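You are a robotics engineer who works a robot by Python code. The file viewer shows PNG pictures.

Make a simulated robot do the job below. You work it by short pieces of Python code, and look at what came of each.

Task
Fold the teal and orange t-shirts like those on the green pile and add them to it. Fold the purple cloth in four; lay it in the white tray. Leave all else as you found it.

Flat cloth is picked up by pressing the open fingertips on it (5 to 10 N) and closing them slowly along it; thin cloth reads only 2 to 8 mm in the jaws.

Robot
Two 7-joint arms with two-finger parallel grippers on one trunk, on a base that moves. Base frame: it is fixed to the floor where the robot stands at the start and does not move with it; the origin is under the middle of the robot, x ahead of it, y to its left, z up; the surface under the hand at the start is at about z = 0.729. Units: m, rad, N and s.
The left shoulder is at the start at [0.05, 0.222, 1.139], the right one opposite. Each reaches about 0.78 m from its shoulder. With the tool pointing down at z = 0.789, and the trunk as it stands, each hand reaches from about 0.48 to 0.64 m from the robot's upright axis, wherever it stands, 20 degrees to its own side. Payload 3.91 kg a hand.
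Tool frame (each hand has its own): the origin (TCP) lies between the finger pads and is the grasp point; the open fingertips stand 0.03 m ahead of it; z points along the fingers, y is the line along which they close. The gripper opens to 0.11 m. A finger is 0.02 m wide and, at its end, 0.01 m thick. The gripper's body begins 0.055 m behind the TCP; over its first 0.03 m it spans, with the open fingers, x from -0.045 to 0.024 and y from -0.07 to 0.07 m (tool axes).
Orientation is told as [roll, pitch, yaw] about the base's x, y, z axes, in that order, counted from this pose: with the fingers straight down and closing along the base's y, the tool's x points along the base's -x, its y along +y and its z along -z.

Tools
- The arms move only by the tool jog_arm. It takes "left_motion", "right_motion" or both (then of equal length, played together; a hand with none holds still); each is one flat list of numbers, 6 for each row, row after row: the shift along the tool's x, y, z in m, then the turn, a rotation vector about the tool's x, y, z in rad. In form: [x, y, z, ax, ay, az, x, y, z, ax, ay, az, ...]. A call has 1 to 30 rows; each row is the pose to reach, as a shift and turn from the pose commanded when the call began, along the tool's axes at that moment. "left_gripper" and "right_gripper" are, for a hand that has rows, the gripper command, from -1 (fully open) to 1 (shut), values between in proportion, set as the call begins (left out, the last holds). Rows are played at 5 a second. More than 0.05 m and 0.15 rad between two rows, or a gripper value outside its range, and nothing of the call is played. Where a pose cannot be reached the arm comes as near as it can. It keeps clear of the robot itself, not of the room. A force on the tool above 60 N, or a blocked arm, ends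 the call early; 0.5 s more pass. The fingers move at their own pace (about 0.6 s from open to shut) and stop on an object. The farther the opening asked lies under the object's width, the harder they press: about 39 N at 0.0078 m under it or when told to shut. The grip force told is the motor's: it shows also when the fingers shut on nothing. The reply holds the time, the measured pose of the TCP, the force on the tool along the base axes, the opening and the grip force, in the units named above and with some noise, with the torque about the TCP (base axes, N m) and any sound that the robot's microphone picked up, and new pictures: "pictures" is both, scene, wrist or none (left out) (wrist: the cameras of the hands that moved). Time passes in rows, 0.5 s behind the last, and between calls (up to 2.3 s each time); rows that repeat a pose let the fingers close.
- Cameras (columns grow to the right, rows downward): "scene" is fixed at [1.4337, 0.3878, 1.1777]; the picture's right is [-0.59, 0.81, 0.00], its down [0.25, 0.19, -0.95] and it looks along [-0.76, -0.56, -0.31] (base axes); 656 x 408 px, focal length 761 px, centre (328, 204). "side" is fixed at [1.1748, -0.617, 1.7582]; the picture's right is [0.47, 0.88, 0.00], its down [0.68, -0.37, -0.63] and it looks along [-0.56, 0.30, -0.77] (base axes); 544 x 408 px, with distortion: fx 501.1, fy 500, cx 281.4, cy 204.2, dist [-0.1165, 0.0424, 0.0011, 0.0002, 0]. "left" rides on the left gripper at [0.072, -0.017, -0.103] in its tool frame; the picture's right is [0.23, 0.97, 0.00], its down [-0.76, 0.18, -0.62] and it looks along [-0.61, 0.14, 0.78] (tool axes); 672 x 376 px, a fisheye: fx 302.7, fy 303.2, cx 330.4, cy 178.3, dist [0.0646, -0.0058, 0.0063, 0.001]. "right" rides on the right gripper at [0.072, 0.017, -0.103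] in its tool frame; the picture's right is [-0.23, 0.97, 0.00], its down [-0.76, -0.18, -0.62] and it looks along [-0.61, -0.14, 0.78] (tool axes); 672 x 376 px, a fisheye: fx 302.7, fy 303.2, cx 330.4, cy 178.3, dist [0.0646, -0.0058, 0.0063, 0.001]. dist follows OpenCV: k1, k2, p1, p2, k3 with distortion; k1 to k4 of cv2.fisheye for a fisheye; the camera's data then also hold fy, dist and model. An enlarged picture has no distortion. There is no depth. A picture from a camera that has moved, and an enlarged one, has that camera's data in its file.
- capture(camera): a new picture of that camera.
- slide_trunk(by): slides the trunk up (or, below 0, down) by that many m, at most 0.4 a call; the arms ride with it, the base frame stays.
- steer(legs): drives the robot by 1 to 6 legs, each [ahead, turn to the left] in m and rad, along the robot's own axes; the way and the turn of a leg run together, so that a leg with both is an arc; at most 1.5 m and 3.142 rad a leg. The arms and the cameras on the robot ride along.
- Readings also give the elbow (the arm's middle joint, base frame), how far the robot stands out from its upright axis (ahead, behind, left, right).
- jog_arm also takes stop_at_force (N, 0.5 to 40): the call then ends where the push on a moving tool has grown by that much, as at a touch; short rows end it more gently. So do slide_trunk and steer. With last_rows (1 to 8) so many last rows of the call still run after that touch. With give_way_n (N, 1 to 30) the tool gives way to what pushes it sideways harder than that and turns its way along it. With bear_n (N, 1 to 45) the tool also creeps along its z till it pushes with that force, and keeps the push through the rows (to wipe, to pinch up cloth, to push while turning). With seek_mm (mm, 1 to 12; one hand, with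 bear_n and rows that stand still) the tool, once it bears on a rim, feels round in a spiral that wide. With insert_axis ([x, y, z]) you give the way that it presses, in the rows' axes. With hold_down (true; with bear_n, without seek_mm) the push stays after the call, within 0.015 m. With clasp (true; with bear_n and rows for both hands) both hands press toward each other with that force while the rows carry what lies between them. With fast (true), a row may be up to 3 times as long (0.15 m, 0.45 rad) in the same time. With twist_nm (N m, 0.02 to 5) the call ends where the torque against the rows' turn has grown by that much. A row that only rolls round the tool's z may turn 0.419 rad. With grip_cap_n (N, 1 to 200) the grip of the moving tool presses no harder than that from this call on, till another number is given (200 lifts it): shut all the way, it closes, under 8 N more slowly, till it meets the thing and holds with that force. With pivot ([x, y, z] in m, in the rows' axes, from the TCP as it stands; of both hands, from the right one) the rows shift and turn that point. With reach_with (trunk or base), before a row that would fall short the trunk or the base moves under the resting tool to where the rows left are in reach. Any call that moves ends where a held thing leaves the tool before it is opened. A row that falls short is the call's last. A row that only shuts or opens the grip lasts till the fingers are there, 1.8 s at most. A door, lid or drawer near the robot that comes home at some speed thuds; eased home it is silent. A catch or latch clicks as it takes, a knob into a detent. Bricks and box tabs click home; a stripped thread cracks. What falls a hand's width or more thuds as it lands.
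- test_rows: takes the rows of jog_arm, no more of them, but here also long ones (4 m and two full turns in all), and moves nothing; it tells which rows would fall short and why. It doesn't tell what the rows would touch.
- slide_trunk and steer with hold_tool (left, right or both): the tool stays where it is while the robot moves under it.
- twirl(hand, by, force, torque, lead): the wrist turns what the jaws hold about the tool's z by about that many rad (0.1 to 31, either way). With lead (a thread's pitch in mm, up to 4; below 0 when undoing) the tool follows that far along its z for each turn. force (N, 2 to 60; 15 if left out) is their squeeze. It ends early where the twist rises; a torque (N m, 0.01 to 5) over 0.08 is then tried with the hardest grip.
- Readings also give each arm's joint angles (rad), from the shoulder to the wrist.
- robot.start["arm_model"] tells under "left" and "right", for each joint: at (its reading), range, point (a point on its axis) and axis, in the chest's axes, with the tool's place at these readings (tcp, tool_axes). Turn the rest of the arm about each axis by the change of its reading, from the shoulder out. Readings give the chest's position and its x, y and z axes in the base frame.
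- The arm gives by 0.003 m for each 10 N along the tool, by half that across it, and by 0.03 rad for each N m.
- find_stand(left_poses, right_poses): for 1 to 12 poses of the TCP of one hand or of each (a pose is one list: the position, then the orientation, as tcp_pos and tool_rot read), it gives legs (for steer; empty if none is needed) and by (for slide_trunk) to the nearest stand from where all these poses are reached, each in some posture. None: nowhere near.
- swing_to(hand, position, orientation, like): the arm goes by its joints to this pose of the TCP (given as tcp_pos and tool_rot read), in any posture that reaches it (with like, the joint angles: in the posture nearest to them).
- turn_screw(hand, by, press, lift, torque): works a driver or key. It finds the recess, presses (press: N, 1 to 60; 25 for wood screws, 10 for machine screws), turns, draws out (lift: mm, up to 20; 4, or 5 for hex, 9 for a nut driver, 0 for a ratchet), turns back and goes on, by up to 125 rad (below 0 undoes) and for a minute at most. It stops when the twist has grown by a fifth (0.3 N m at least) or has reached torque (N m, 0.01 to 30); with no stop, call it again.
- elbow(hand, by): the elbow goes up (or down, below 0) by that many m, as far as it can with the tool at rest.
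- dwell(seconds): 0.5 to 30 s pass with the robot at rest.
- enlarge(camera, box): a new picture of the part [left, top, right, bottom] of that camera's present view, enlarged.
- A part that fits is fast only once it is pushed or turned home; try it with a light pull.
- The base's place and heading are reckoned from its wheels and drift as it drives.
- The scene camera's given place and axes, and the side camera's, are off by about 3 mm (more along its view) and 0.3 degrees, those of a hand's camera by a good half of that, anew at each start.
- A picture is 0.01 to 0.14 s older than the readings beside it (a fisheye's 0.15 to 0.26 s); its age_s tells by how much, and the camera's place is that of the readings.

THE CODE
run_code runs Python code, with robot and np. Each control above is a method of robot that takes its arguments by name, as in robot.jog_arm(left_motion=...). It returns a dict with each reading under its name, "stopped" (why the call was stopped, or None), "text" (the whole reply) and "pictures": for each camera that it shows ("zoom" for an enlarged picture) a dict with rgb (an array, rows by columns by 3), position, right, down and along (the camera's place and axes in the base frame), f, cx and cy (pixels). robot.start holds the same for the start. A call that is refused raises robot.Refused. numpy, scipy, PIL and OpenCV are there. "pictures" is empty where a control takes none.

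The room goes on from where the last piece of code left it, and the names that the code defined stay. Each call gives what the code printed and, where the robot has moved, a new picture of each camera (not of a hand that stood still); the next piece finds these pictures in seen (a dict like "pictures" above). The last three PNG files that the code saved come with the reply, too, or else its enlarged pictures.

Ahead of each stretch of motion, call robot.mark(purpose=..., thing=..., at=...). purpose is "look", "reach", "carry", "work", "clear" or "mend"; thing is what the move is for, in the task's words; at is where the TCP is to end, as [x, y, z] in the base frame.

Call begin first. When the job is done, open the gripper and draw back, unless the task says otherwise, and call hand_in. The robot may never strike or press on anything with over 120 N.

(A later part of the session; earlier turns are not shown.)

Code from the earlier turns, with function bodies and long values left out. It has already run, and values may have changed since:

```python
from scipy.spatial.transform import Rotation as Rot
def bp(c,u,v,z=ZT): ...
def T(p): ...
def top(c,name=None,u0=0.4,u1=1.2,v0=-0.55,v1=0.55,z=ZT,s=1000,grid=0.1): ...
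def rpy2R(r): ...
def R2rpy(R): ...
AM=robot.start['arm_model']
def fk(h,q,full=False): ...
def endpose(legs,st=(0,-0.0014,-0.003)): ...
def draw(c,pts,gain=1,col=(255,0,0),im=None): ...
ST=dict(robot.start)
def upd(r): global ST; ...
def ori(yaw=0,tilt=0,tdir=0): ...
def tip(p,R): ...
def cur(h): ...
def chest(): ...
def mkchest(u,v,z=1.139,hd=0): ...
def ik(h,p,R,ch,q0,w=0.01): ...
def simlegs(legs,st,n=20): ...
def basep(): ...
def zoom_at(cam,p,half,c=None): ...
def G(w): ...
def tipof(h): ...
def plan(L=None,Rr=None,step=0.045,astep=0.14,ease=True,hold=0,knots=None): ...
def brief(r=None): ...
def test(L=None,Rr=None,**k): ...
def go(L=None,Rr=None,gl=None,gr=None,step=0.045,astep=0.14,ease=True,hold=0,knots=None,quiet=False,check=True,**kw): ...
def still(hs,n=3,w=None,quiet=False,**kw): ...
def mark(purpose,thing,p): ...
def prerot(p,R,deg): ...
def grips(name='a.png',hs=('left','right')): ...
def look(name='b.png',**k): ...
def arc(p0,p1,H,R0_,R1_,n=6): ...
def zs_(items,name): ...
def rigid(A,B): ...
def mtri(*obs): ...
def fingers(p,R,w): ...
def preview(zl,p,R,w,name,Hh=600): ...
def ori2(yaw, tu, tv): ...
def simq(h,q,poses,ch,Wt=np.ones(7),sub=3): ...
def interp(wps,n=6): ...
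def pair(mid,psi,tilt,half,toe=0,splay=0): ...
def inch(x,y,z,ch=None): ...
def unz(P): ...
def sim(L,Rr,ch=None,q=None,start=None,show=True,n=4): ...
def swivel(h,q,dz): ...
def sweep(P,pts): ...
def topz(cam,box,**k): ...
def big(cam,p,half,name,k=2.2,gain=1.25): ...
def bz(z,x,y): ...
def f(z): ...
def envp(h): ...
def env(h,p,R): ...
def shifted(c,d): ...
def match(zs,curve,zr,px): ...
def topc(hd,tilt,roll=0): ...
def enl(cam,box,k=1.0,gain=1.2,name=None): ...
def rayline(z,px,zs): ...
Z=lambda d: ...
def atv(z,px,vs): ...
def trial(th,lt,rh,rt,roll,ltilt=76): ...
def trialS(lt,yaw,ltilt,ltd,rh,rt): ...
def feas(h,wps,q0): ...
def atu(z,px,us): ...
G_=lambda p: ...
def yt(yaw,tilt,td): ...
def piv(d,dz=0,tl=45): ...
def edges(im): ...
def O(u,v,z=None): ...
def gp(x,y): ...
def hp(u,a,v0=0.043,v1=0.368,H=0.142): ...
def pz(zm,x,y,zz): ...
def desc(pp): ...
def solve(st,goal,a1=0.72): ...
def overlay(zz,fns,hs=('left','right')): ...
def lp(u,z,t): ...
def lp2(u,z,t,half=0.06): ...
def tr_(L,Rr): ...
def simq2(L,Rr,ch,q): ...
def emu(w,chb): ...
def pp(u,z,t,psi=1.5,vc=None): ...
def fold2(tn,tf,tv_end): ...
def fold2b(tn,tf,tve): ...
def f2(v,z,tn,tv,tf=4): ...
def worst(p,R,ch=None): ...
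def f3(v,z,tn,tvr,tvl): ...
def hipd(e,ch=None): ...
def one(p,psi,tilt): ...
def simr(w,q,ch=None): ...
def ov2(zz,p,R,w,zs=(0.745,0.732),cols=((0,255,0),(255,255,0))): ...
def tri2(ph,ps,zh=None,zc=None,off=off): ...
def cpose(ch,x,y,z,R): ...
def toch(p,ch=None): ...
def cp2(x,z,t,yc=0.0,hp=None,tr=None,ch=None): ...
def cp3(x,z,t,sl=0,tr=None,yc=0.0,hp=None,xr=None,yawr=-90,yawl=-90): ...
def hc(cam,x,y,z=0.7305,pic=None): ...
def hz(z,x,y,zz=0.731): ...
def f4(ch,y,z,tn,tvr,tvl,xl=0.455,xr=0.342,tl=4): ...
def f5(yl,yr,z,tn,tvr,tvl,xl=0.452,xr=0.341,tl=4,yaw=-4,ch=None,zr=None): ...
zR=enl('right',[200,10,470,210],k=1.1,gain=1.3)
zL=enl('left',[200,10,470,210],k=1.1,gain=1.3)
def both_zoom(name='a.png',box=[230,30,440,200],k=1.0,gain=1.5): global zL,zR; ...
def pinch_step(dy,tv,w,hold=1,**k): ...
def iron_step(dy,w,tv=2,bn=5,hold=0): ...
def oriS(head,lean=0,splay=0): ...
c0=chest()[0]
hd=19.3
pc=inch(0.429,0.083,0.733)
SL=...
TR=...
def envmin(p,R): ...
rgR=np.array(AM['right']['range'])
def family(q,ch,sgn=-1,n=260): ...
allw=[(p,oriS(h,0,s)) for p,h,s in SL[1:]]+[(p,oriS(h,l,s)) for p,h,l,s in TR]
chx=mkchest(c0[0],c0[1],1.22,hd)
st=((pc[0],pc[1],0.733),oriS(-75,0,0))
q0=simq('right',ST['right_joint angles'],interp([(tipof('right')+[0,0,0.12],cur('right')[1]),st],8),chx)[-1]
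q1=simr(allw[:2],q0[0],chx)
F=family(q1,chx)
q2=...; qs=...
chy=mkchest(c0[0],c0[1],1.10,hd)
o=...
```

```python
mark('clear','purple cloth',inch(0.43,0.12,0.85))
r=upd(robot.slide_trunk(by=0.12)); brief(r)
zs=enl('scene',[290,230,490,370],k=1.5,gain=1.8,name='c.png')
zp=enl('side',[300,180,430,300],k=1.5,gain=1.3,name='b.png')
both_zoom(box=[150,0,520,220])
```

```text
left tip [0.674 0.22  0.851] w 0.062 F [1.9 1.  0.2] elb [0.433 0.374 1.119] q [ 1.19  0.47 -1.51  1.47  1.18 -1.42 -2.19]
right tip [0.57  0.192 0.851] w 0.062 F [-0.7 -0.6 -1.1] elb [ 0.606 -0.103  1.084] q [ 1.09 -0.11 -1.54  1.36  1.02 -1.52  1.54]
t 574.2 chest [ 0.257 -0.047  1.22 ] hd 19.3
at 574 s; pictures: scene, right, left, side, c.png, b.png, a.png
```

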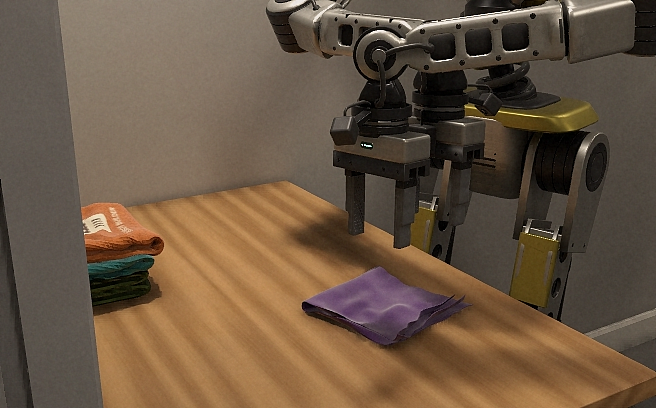

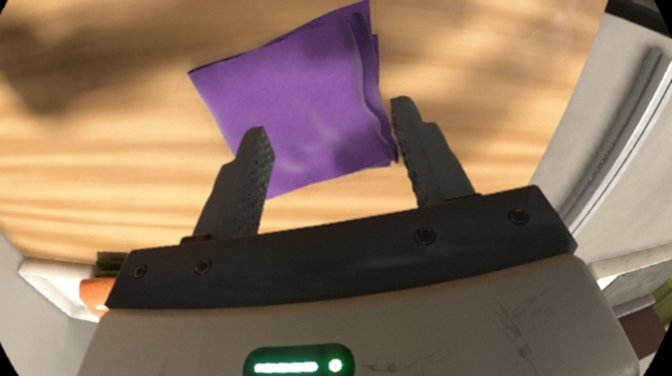

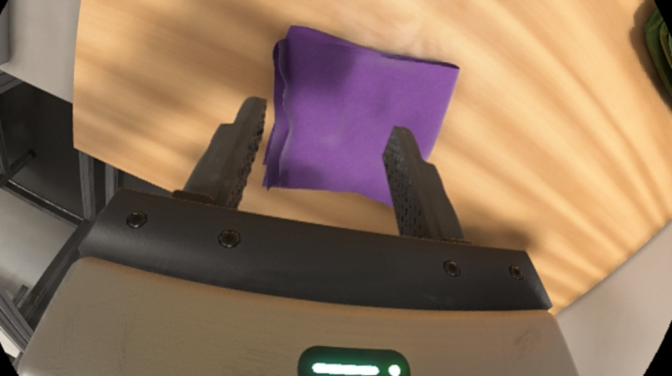

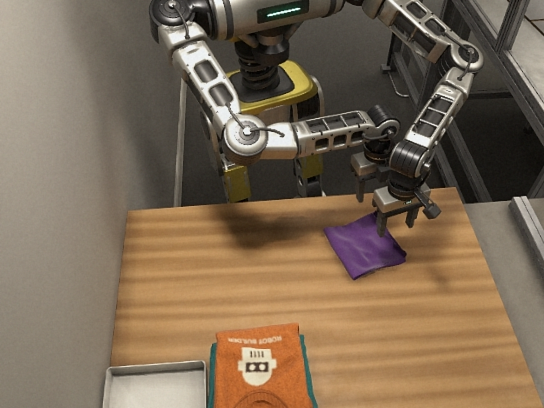

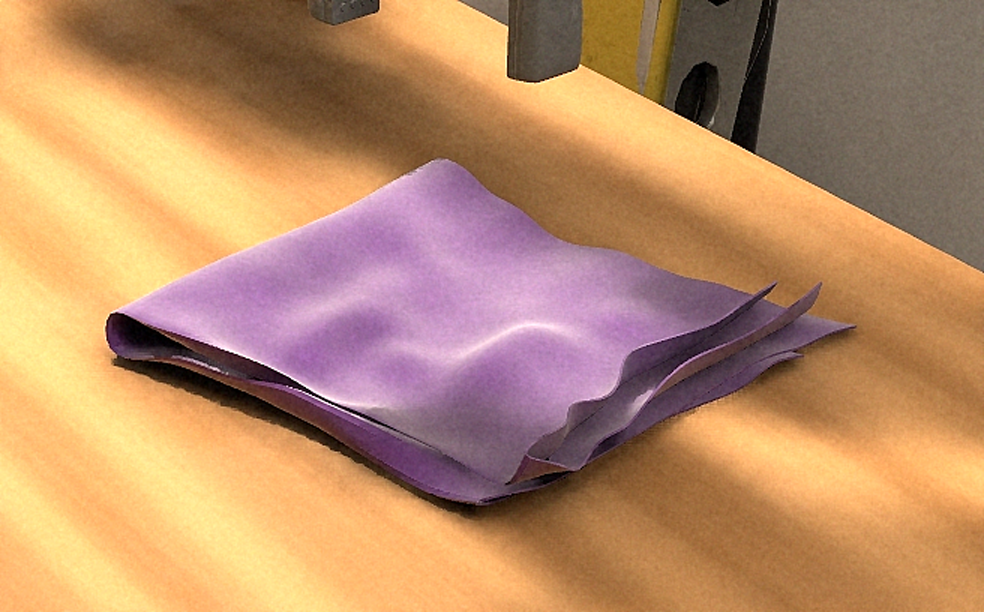

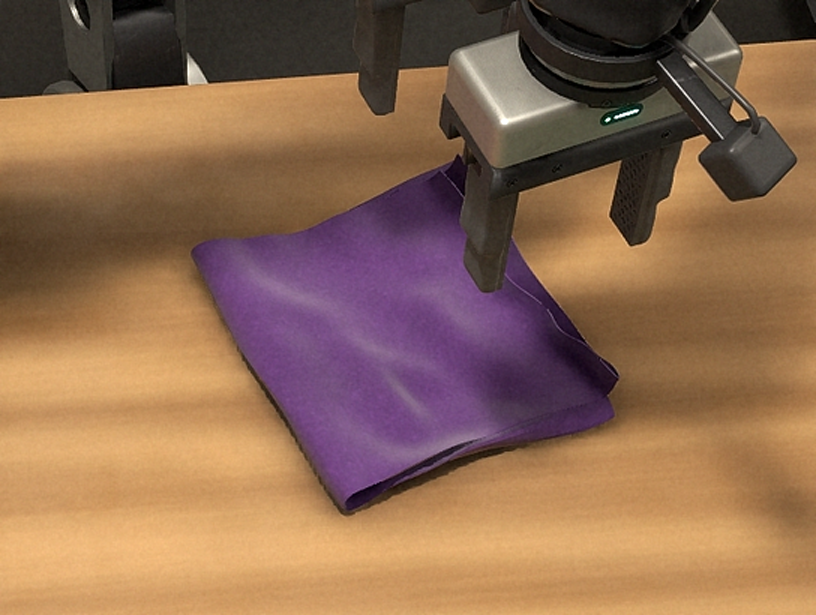

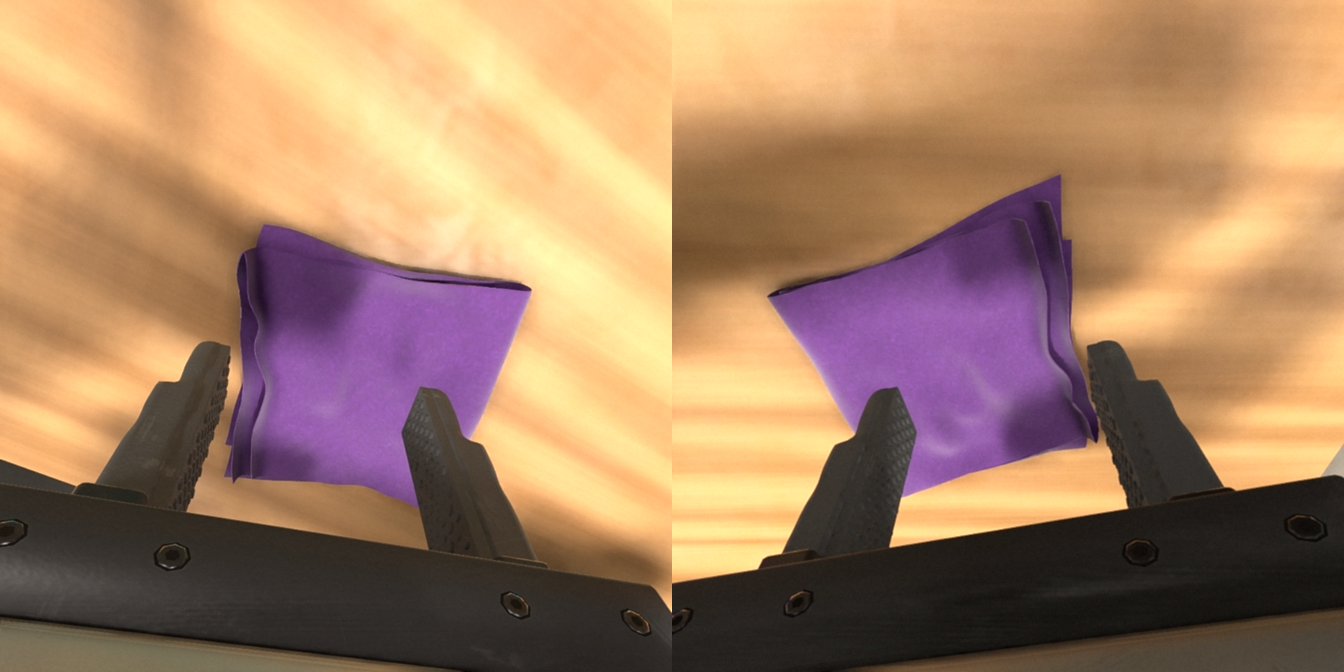

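```python
C=np.array([pz(zR,768-672,295,0.736),pz(zL,531,290,0.737),pz(zL,265,225,0.732),pz(zR,1061-672,175,0.731)])
print(C,[toch(x) for x in C]); cen=C.mean(0); print('centre',cen,toch(cen))
print('F2 dir',np.degrees(np.arctan2(*(C[1]-C[0])[[1,0]])),'len',np.linalg.norm(C[1]-C[0]),'other',np.linalg.norm(C[2]-C[1]),np.linalg.norm(C[3]-C[0]),np.linalg.norm(C[2]-C[3]))
S=np.array([pz(zp,192,248,0.736),pz(zp,345,510,0.737),pz(zp,612,418,0.732),pz(zp,459,155,0.731)]); print('odo-true',(C-S).round(3))
zt_=enl('side',[90,330,230,408],k=1.6,gain=1.0,name='b.png')
```

```text
[[0.584 0.074 0.736]
 [0.731 0.127 0.737]
 [0.689 0.267 0.732]
 [0.525 0.227 0.731]] [array([0.349, 0.006, 0.736]), array([0.505, 0.007, 0.737]), array([0.512, 0.153, 0.732]), array([0.344, 0.17 , 0.731])]
centre [0.632 0.174 0.734] [0.427 0.084 0.734]
F2 dir 19.826475475469834 len 0.1562657992012328 other 0.14624978632463026 0.1640579166026437 0.16881054469434065
odo-true [[ 0.002  0.011  0.   ]
 [-0.008  0.016  0.   ]
 [-0.01   0.018  0.   ]
 [-0.008  0.016  0.   ]]
at 574 s; pictures: b.png
```

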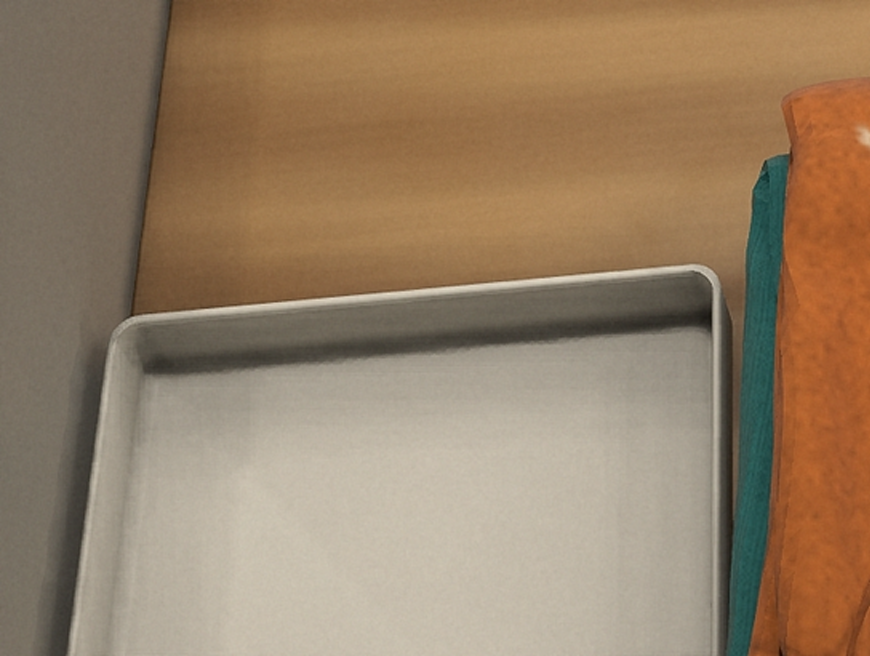

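```python
ch=chest()
mark('reach','purple cloth',(0.632,0.174,0.733))
wL=[cpose(ch,0.465,0.22,0.885,ori2(-180,10,0)),cpose(ch,0.41,0.27,0.93,ori2(-170,20,0))]
R0s=oriS(-70,0.4,0)
wR=[((0.592,0.182,0.82),oriS(-73,0,0)),((0.63,0.174,0.765),R0s)]
sim(wL,None); simr(wR+[((0.632,0.174,0.733),R0s)],ST['right_joint angles'])
r=go(wL,wR,gr=0.09,step=0.04,quiet=True)
r=go(None,[((0.632,0.174,0.7375),R0s)],step=0.02,quiet=True)
r=still(['right'],n=3,bear_n=7)
zs=enl('scene',[290,230,490,370],k=1.5,gain=1.8,name='c.png')
```

```text
left elbow v 0.396..0.474 zmin 1.125 err 0.0000 0.000 end q [ 1.16  1.23 -1.43  2.2   1.01 -1.27 -1.92] elb [0.243 0.474 1.175]
[0.592 0.182 0.82 ] q [ 1.06 -0.11 -1.54  1.2   1.07 -1.47  1.37] elb [ 0.602 -0.104  1.078] hip 0.350 worst -0.107 err 0.000
[0.63  0.174 0.765] q [ 1.01 -0.14 -1.57  0.95  1.06 -1.33  1.14] elb [ 0.59  -0.099  1.065] hip 0.338 worst -0.102 err 0.000
[0.632 0.174 0.733] q [ 0.96 -0.2  -1.59  0.8   1.05 -1.25  1.08] elb [ 0.575 -0.089  1.055] hip 0.321 worst -0.092 err 0.000
left tip [0.554 0.344 0.931] w 0.062 F [0.1 2.5 0.2] elb [0.242 0.474 1.174] q [ 1.14  1.23 -1.4   2.2   1.01 -1.27 -1.93]
right tip [0.632 0.175 0.732] w 0.0899 F [-1.6 -2.6  6.4] elb [ 0.573 -0.089  1.052] q [ 0.95 -0.2  -1.56  0.79  1.02 -1.25  1.06]
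t 577.9 chest [ 0.257 -0.047  1.22 ] hd 19.3
  >> ["right joints allow a turn about the tool's z of: [2.094, -4.014]"]
at 578 s; pictures: scene, right, left, side, c.png
```

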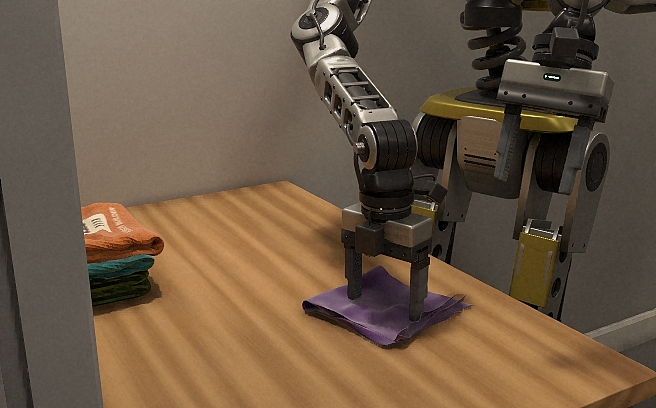

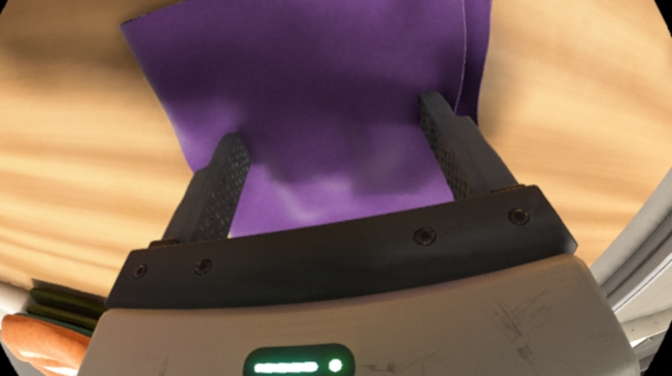

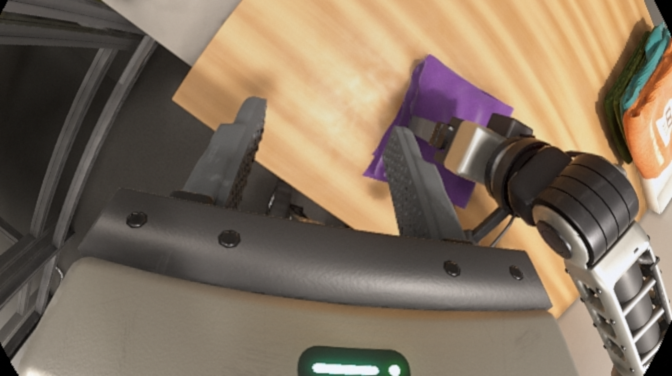

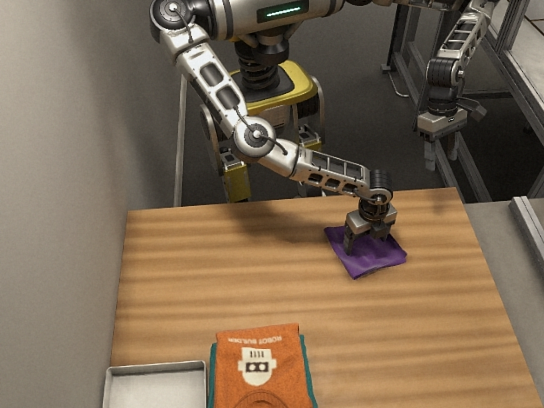

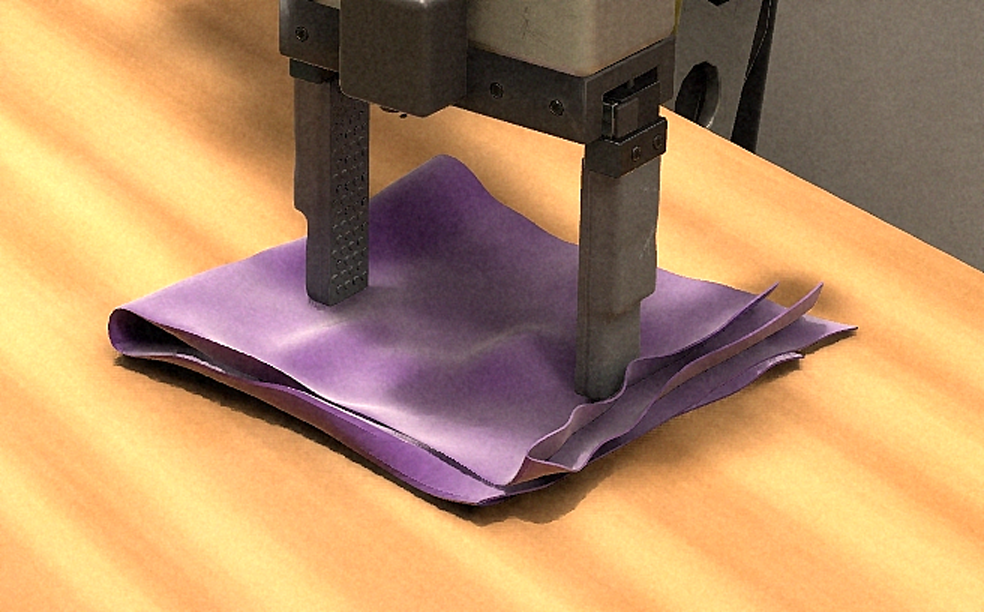

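```python
mark('carry','purple cloth',(1.055,-0.32,0.748))
z0=tipof('right')[2]-0.001
w=[((0.646,0.136,z0),oriS(-70,0,0)),((0.668,0.075,z0),oriS(-70,0,1))]
r=go(None,w,step=0.016,bear_n=6)
zs=enl('scene',[240,220,460,360],k=1.5,gain=1.8,name='c.png')
```

```text
left tip [0.554 0.344 0.93 ] w 0.062 F [0.2 2.6 0.3] elb [0.242 0.474 1.174] q [ 1.14  1.23 -1.4   2.2   1.01 -1.27 -1.93]
right tip [0.667 0.076 0.732] w 0.0902 F [-1.6  1.5  5.5] elb [ 0.613 -0.19   1.044] q [ 0.93  0.17 -1.53  1.18  1.01 -1.29  1.06]
t 579.9 chest [ 0.257 -0.047  1.22 ] hd 19.3
  >> ["right joints allow a turn about the tool's z of: [2.443, -4.189]"]
at 580 s; pictures: scene, right, side, c.png
```

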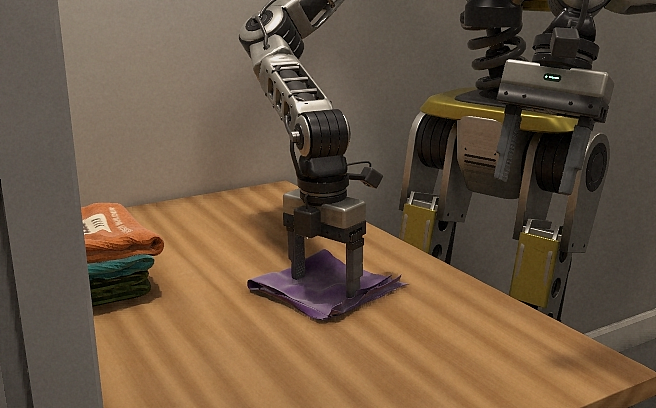

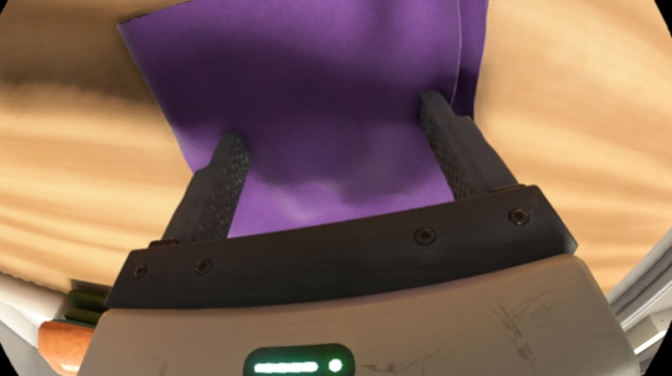

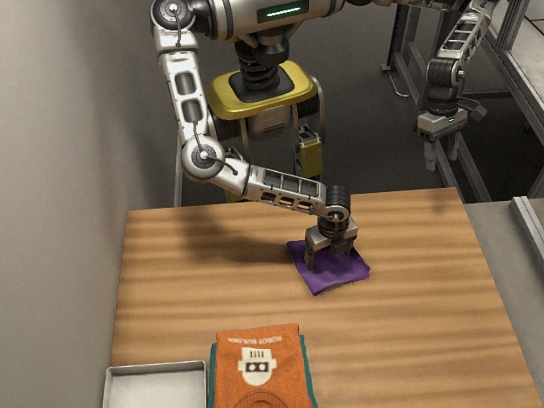

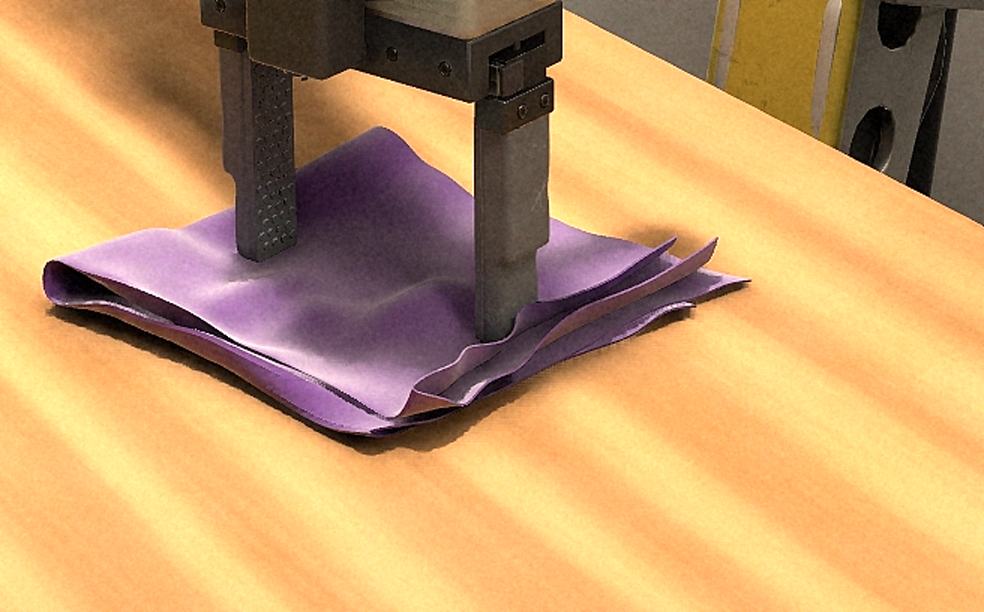

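```python
z0=tipof('right')[2]-0.001
w=[((0.70,-0.015,z0),oriS(-70,0,3)),((0.728,-0.11,z0),oriS(-66,0,5))]
simr(w,ST['right_joint angles'])
r=go(None,w,step=0.022,bear_n=6)
F=family(ST['right_joint angles'],chest())
for x in F[::10][:14]: print(x[0].round(2),x[1].round(3),'hip %.3f'%hipd(x[1]))
```

```text
[ 0.7   -0.015  0.731] q [ 0.93  0.43 -1.5   1.33  1.08 -1.27  0.94] elb [ 0.623 -0.266  1.053] hip 0.427 worst -0.268 err 0.000
[ 0.728 -0.11   0.731] q [ 0.92  0.66 -1.49  1.38  1.17 -1.23  0.69] elb [ 0.619 -0.332  1.071] hip 0.461 worst -0.333 err 0.000
left tip [0.554 0.344 0.931] w 0.062 F [0.2 2.6 0.3] elb [0.242 0.474 1.174] q [ 1.14  1.23 -1.4   2.2   1.01 -1.27 -1.93]
right tip [ 0.728 -0.111  0.733] w 0.0902 F [-1.   2.6  4.2] elb [ 0.616 -0.334  1.067] q [ 0.89  0.66 -1.44  1.39  1.14 -1.26  0.69]
t 582.3 chest [ 0.256 -0.047  1.22 ] hd 19.3
  >> ["right joints allow a turn about the tool's z of: [2.443, -3.665]"]
[ 0.89  0.66 -1.44  1.39  1.14 -1.26  0.69] [ 0.615 -0.334  1.067] hip 0.459
[ 0.8   0.65 -1.3   1.39  1.07 -1.32  0.65] [ 0.604 -0.335  1.051] hip 0.451
[ 0.72  0.62 -1.16  1.39  0.99 -1.39  0.61] [ 0.592 -0.333  1.035] hip 0.441
[ 0.63  0.59 -1.02  1.39  0.9  -1.45  0.57] [ 0.579 -0.329  1.019] hip 0.429
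[ 0.56  0.54 -0.89  1.39  0.81 -1.51  0.52] [ 0.566 -0.323  1.004] hip 0.415
[ 0.49  0.49 -0.75  1.39  0.72 -1.57  0.46] [ 0.552 -0.314  0.99 ] hip 0.399
[ 0.44  0.43 -0.63  1.39  0.62 -1.62  0.39] [ 0.538 -0.303  0.977] hip 0.381
[ 0.39  0.36 -0.51  1.39  0.52 -1.67  0.32] [ 0.525 -0.289  0.965] hip 0.361
[ 0.35  0.28 -0.39  1.39  0.41 -1.7   0.24] [ 0.512 -0.273  0.956] hip 0.341
[ 0.32  0.2  -0.28  1.39  0.29 -1.73  0.16] [ 0.5   -0.255  0.948] hip 0.320
[ 0.3   0.12 -0.18  1.39  0.18 -1.75  0.07] [ 0.489 -0.235  0.943] hip 0.299
[ 0.29  0.04 -0.07  1.39  0.06 -1.76 -0.01] [ 0.479 -0.215  0.941] hip 0.279
[ 0.29 -0.05  0.03  1.39 -0.06 -1.76 -0.1 ] [ 0.471 -0.193  0.941] hip 0.260
[ 0.3  -0.13  0.14  1.39 -0.18 -1.75 -0.19] [ 0.465 -0.171  0.943] hip 0.242
at 582 s; pictures: scene, right, side
```

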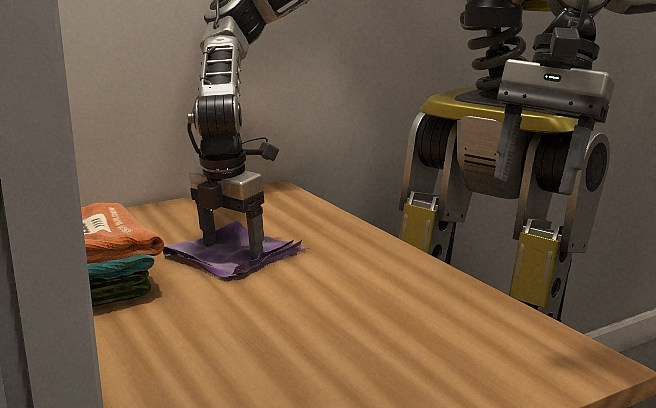

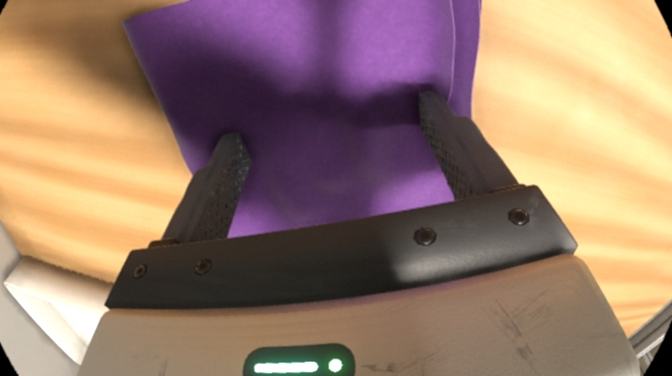

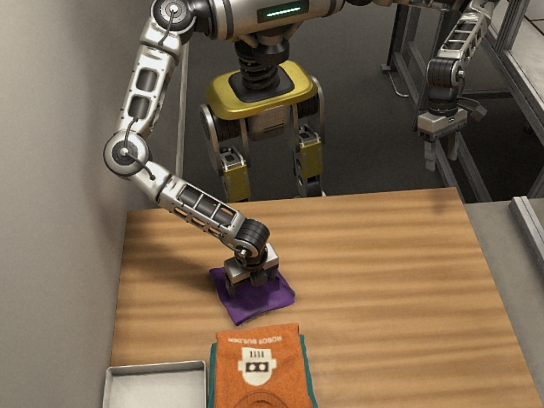

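```python
r=upd(robot.elbow(hand='right',by=-0.13)); brief(r); print(hipd(T(ST['right_elbow'])))
z0=tipof('right')[2]-0.001
w=[((0.737,-0.17,z0),oriS(-58,0,7)),((0.742,-0.225,z0),oriS(-45,0,9)),((0.748,-0.26,z0),oriS(-33,0,10)),((0.755,-0.29,z0),oriS(-20,0,10)),((0.768,-0.318,z0),oriS(0,0,10))]
simr(w,ST['right_joint angles']);
```

```text
left tip [0.554 0.344 0.931] w 0.062 F [0.5 3.  0.5] elb [0.242 0.474 1.174] q [ 1.13  1.23 -1.4   2.2   1.01 -1.27 -1.93]
right tip [ 0.728 -0.112  0.733] w 0.0902 F [0.2 1.8 5.5] elb [ 0.481 -0.22   0.942] q [ 0.29  0.06 -0.09  1.39  0.08 -1.76  0.  ]
t 584.6 chest [ 0.256 -0.047  1.22 ] hd 19.3
0.2840175670809713
[ 0.737 -0.17   0.732] q [ 0.28  0.18 -0.07  1.39  0.17 -1.78 -0.19] elb [ 0.489 -0.256  0.945] hip 0.313 worst -0.366 err 0.000
[ 0.742 -0.225  0.732] q [ 0.26  0.31 -0.08  1.39  0.25 -1.77 -0.44] elb [ 0.493 -0.294  0.951] hip 0.342 worst -0.391 err 0.000
[ 0.748 -0.26   0.732] q [ 0.24  0.4  -0.1   1.38  0.31 -1.74 -0.65] elb [ 0.496 -0.32   0.959] hip 0.363 worst -0.404 err 0.000
[ 0.755 -0.29   0.732] q [ 0.22  0.49 -0.12  1.38  0.37 -1.68 -0.87] elb [ 0.495 -0.345  0.968] hip 0.382 worst -0.418 err 0.000
[ 0.768 -0.318  0.732] q [ 0.2   0.6  -0.17  1.37  0.45 -1.58 -1.2 ] elb [ 0.496 -0.372  0.981] hip 0.404 worst -0.43 err 0.000
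at 585 s; pictures: scene, side
```

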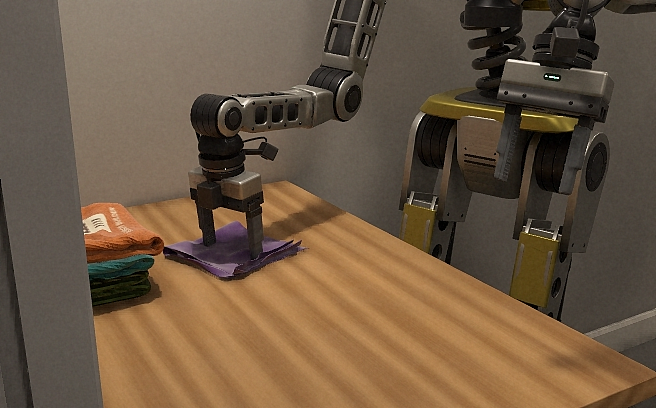

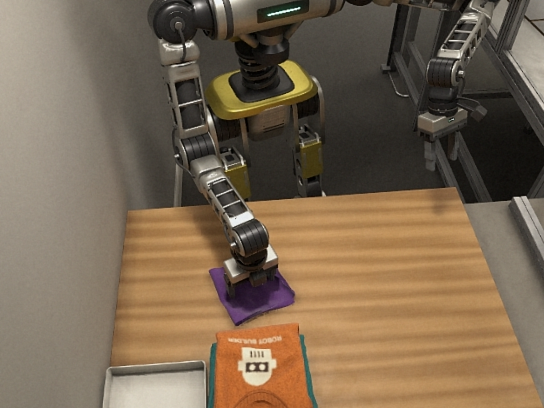

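```python
r=go(None,w[:3],step=0.016,astep=0.07,bear_n=6)
zp=enl('side',[100,250,260,380],k=1.5,gain=1.2,name='b.png')
```

```text
left tip [0.554 0.344 0.93 ] w 0.062 F [0.3 2.8 0.6] elb [0.242 0.474 1.174] q [ 1.13  1.23 -1.4   2.2   1.01 -1.27 -1.93]
right tip [ 0.748 -0.261  0.734] w 0.0902 F [-0.9  1.6  4.5] elb [ 0.496 -0.321  0.959] q [ 0.24  0.41 -0.11  1.38  0.31 -1.74 -0.65]
t 587.4 chest [ 0.257 -0.047  1.22 ] hd 19.3
  >> ["right joints allow a turn about the tool's z of: [4.363, -2.793]"]
at 587 s; pictures: scene, right, side, b.png
```

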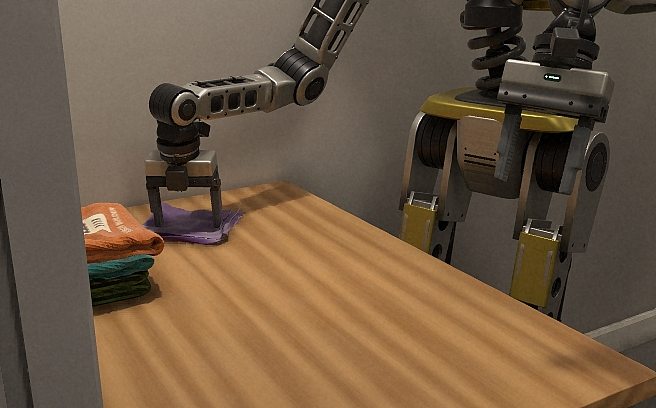

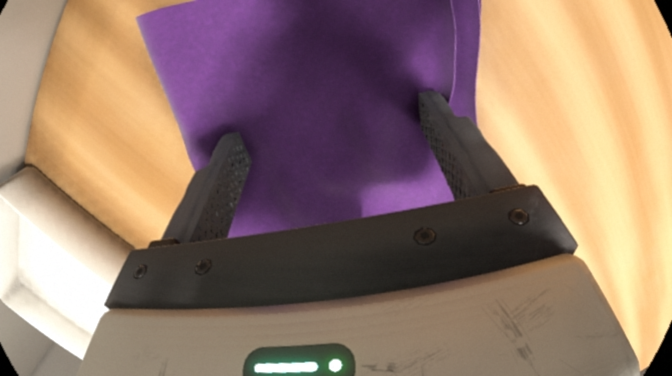

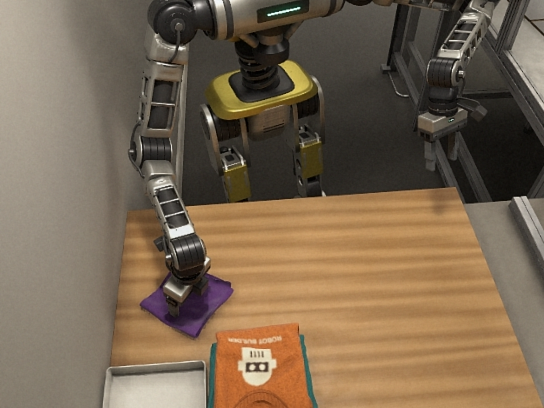

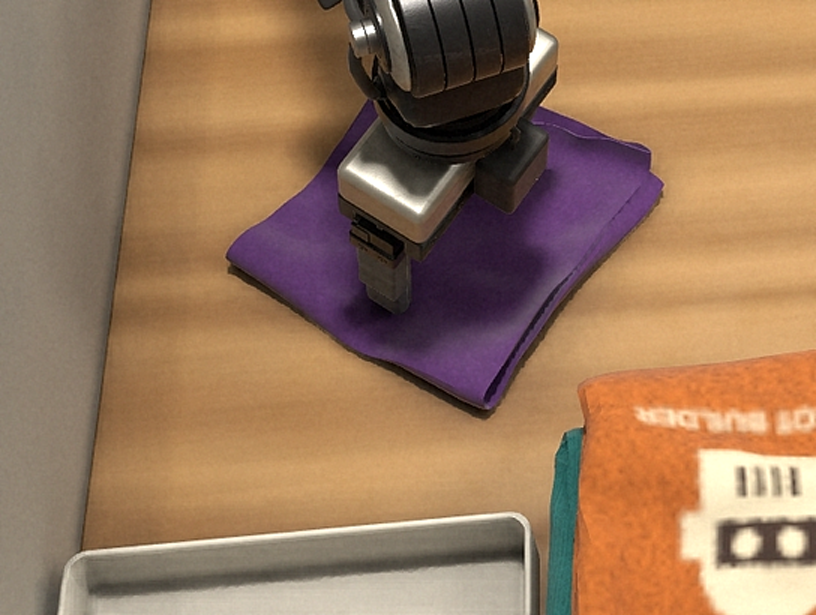

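```python
def ht(cam,x,y,z): return T(bp(seen[cam],x,y,z)).round(3)
a=ht('right',138,17,0.738); b=pz(zp,227,258,0.738); print('front right corner odo',a,'true',b,a-b)
print('front left true',pz(zp,488,408,0.738),'rear left',pz(zp,663,187,0.731))
print('tray rim true',pz(zp,63,560,0.765),pz(zp,530,517,0.765),pz(zp,85,548,0.765),pz(zp,510,513,0.765))
print('table edge true',pz(zp,125,200,0.729),pz(zp,90,500,0.729),'odo',ht('right',58,10,0.729),ht('right',27,150,0.729))
zR=enl('right',[0,120,180,376],k=1.4,gain=0.9,name='a.png')
F=family(ST['right_joint angles'],chest())
for x in F[::8][:12]: print(x[0].round(2),x[1].round(3),'hip %.3f'%hipd(x[1]))
```

```text
front right corner odo [ 0.77  -0.372  0.738] true [ 0.759 -0.386  0.738] [0.011 0.014 0.   ]
front left true [ 0.85  -0.256  0.738] rear left [ 0.736 -0.17   0.731]
tray rim true [ 0.916 -0.438  0.765] [ 0.916 -0.233  0.765] [ 0.911 -0.429  0.765] [ 0.914 -0.242  0.765]
table edge true [ 0.715 -0.442  0.729] [ 0.873 -0.441  0.729] odo [ 0.804 -0.431  0.729] [ 0.921 -0.422  0.729]
[ 0.24  0.41 -0.11  1.38  0.31 -1.74 -0.65] [ 0.496 -0.321  0.959] hip 0.364
[ 0.24  0.34 -0.02  1.38  0.22 -1.76 -0.72] [ 0.491 -0.305  0.953] hip 0.349
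[ 0.24  0.27  0.06  1.38  0.12 -1.78 -0.79] [ 0.487 -0.288  0.947] hip 0.333
[ 0.25  0.21  0.14  1.38  0.03 -1.78 -0.86] [ 0.484 -0.27   0.944] hip 0.319
[ 0.26  0.14  0.23  1.38 -0.07 -1.78 -0.93] [ 0.482 -0.252  0.941] hip 0.305
[ 0.28  0.07  0.31  1.38 -0.16 -1.77 -1.  ] [ 0.481 -0.233  0.941] hip 0.292
[ 0.3   0.01  0.39  1.38 -0.26 -1.76 -1.07] [ 0.481 -0.215  0.942] hip 0.280
[ 0.33 -0.05  0.47  1.38 -0.35 -1.74 -1.14] [ 0.482 -0.197  0.945] hip 0.271
[ 0.36 -0.11  0.56  1.38 -0.45 -1.71 -1.2 ] [ 0.485 -0.179  0.949] hip 0.264
[ 0.4  -0.16  0.65  1.38 -0.54 -1.67 -1.26] [ 0.488 -0.162  0.955] hip 0.259
[ 0.45 -0.22  0.74  1.38 -0.62 -1.64 -1.32] [ 0.493 -0.146  0.962] hip 0.256
[ 0.5  -0.26  0.84  1.38 -0.71 -1.59 -1.38] [ 0.498 -0.13   0.971] hip 0.256
at 587 s; pictures: a.png
```

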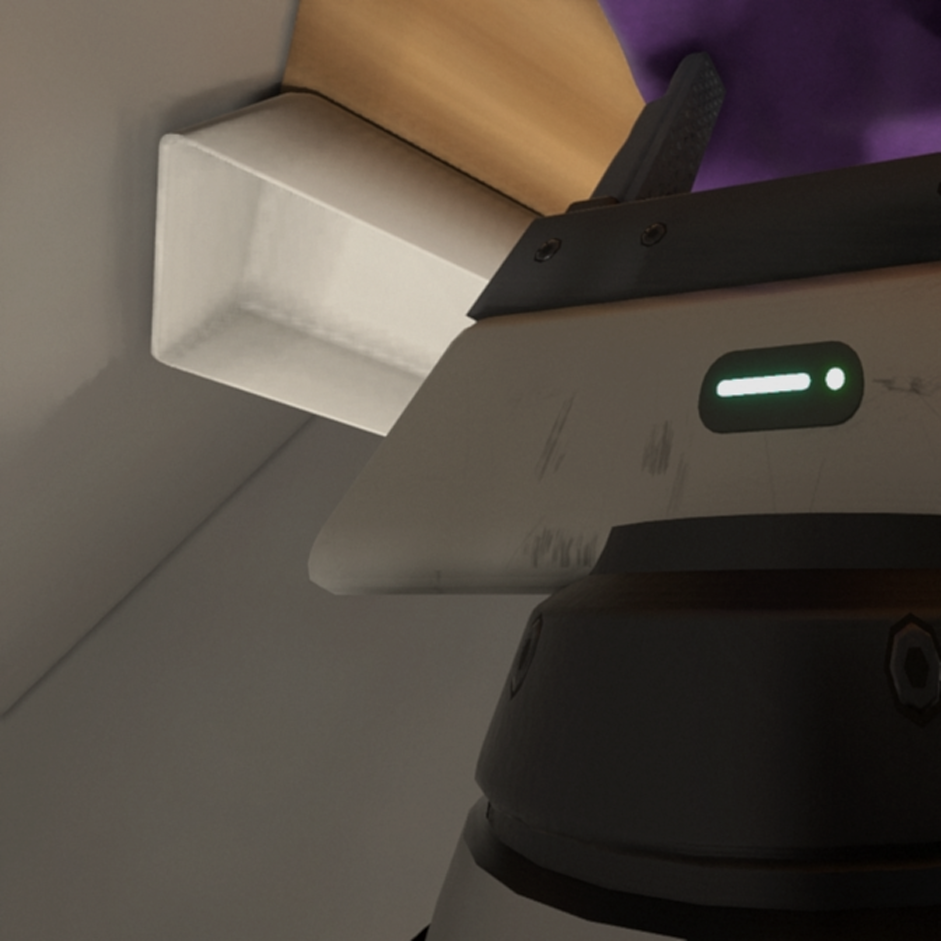

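```python
print('base near',pz(zR,310,92,0.729),pz(zR,540,217,0.729),'table edge',pz(zR,283,88,0.729),pz(zR,298,5,0.729))
for z_ in (0.76,0.765,0.77):
    print(z_,'rim NR',pz(zR,165,135,z_),'near rim',pz(zR,480,278,z_),'FR',pz(zR,153,357,z_),'far rim',pz(zR,383,435,z_))
print('floor FR',pz(zR,240,308,0.733),'floor far',pz(zR,420,375,0.733),'floor right',pz(zR,262,200,0.733))
print('wall floor line',pz(zR,5,715,0.0),pz(zR,305,425,0.0))
```

```text
base near [ 0.932 -0.412  0.729] [ 0.927 -0.303  0.729] table edge [ 0.938 -0.422  0.729] [ 0.888 -0.424  0.729]
0.76 rim NR [ 0.951 -0.426  0.76 ] near rim [ 0.942 -0.304  0.76 ] FR [ 1.171 -0.42   0.76 ] far rim [ 1.168 -0.289  0.76 ]
0.765 rim NR [ 0.941 -0.42   0.765] near rim [ 0.932 -0.303  0.765] FR [ 1.152 -0.414  0.765] far rim [ 1.149 -0.29   0.765]
0.77 rim NR [ 0.93  -0.414  0.77 ] near rim [ 0.922 -0.303  0.77 ] FR [ 1.132 -0.409  0.77 ] far rim [ 1.13 -0.29  0.77]
floor FR [ 1.148 -0.409  0.733] floor far [ 1.141 -0.298  0.733] floor right [ 1.021 -0.414  0.733]
wall floor line [51.953 -4.679  0.   ] [ 4.34  -0.604  0.   ]
at 587 s; pictures: none, as the robot has not moved
```

```python
r=upd(robot.elbow(hand='right',by=-0.02)); brief(r); print(hipd(T(ST['right_elbow'])))
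z0=tipof('right')[2]-0.001
w=[((0.759,-0.292,z0),oriS(-18,0,10)),((0.771,-0.312,z0),oriS(-4,0,10)),((0.785,-0.319,z0),oriS(3,0,10))]
q=simr(w,ST['right_joint angles'])
assert min(x[1][1] for x in simq('right',ST['right_joint angles'],interp([(tipof('right'),cur('right')[1])]+w,4),chest()))>-0.335
r=go(None,w,step=0.014,astep=0.07,bear_n=6)
zp=enl('side',[90,250,250,400],k=1.5,gain=1.2,name='b.png')
```

```text
left tip [0.554 0.344 0.93 ] w 0.062 F [0.2 2.7 0.3] elb [0.242 0.474 1.174] q [ 1.13  1.23 -1.4   2.2   1.01 -1.27 -1.93]
right tip [ 0.748 -0.261  0.734] w 0.0902 F [-1.6  0.6  4.4] elb [ 0.485 -0.277  0.945] q [ 0.24  0.23  0.12  1.38  0.06 -1.78 -0.83]
t 588.3 chest [ 0.256 -0.046  1.221] hd 19.3
0.32455954688077226
[ 0.759 -0.292  0.732] q [ 0.22  0.33  0.09  1.37  0.14 -1.71 -1.08] elb [ 0.486 -0.305  0.951] hip 0.346 worst -0.418 err 0.000
[ 0.771 -0.312  0.732] q [ 0.22  0.4   0.05  1.35  0.21 -1.65 -1.31] elb [ 0.49  -0.325  0.958] hip 0.364 worst -0.424 err 0.000
[ 0.785 -0.319  0.732] q [ 0.25  0.44  0.02  1.3   0.25 -1.61 -1.42] elb [ 0.499 -0.331  0.964] hip 0.374 worst -0.421 err 0.000
left tip [0.554 0.344 0.93 ] w 0.062 F [0.2 2.7 0.3] elb [0.242 0.474 1.174] q [ 1.13  1.23 -1.4   2.2   1.01 -1.27 -1.93]
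right tip [ 0.784 -0.319  0.733] w 0.0902 F [-2.7  0.7  3.3] elb [ 0.5   -0.333  0.965] q [ 0.24  0.44  0.01  1.31  0.25 -1.61 -1.41]
t 590.7 chest [ 0.256 -0.046  1.221] hd 19.3
  >> ["right joints allow a turn about the tool's z of: [5.236, -1.92]"]
at 591 s; pictures: scene, right, side, b.png
```

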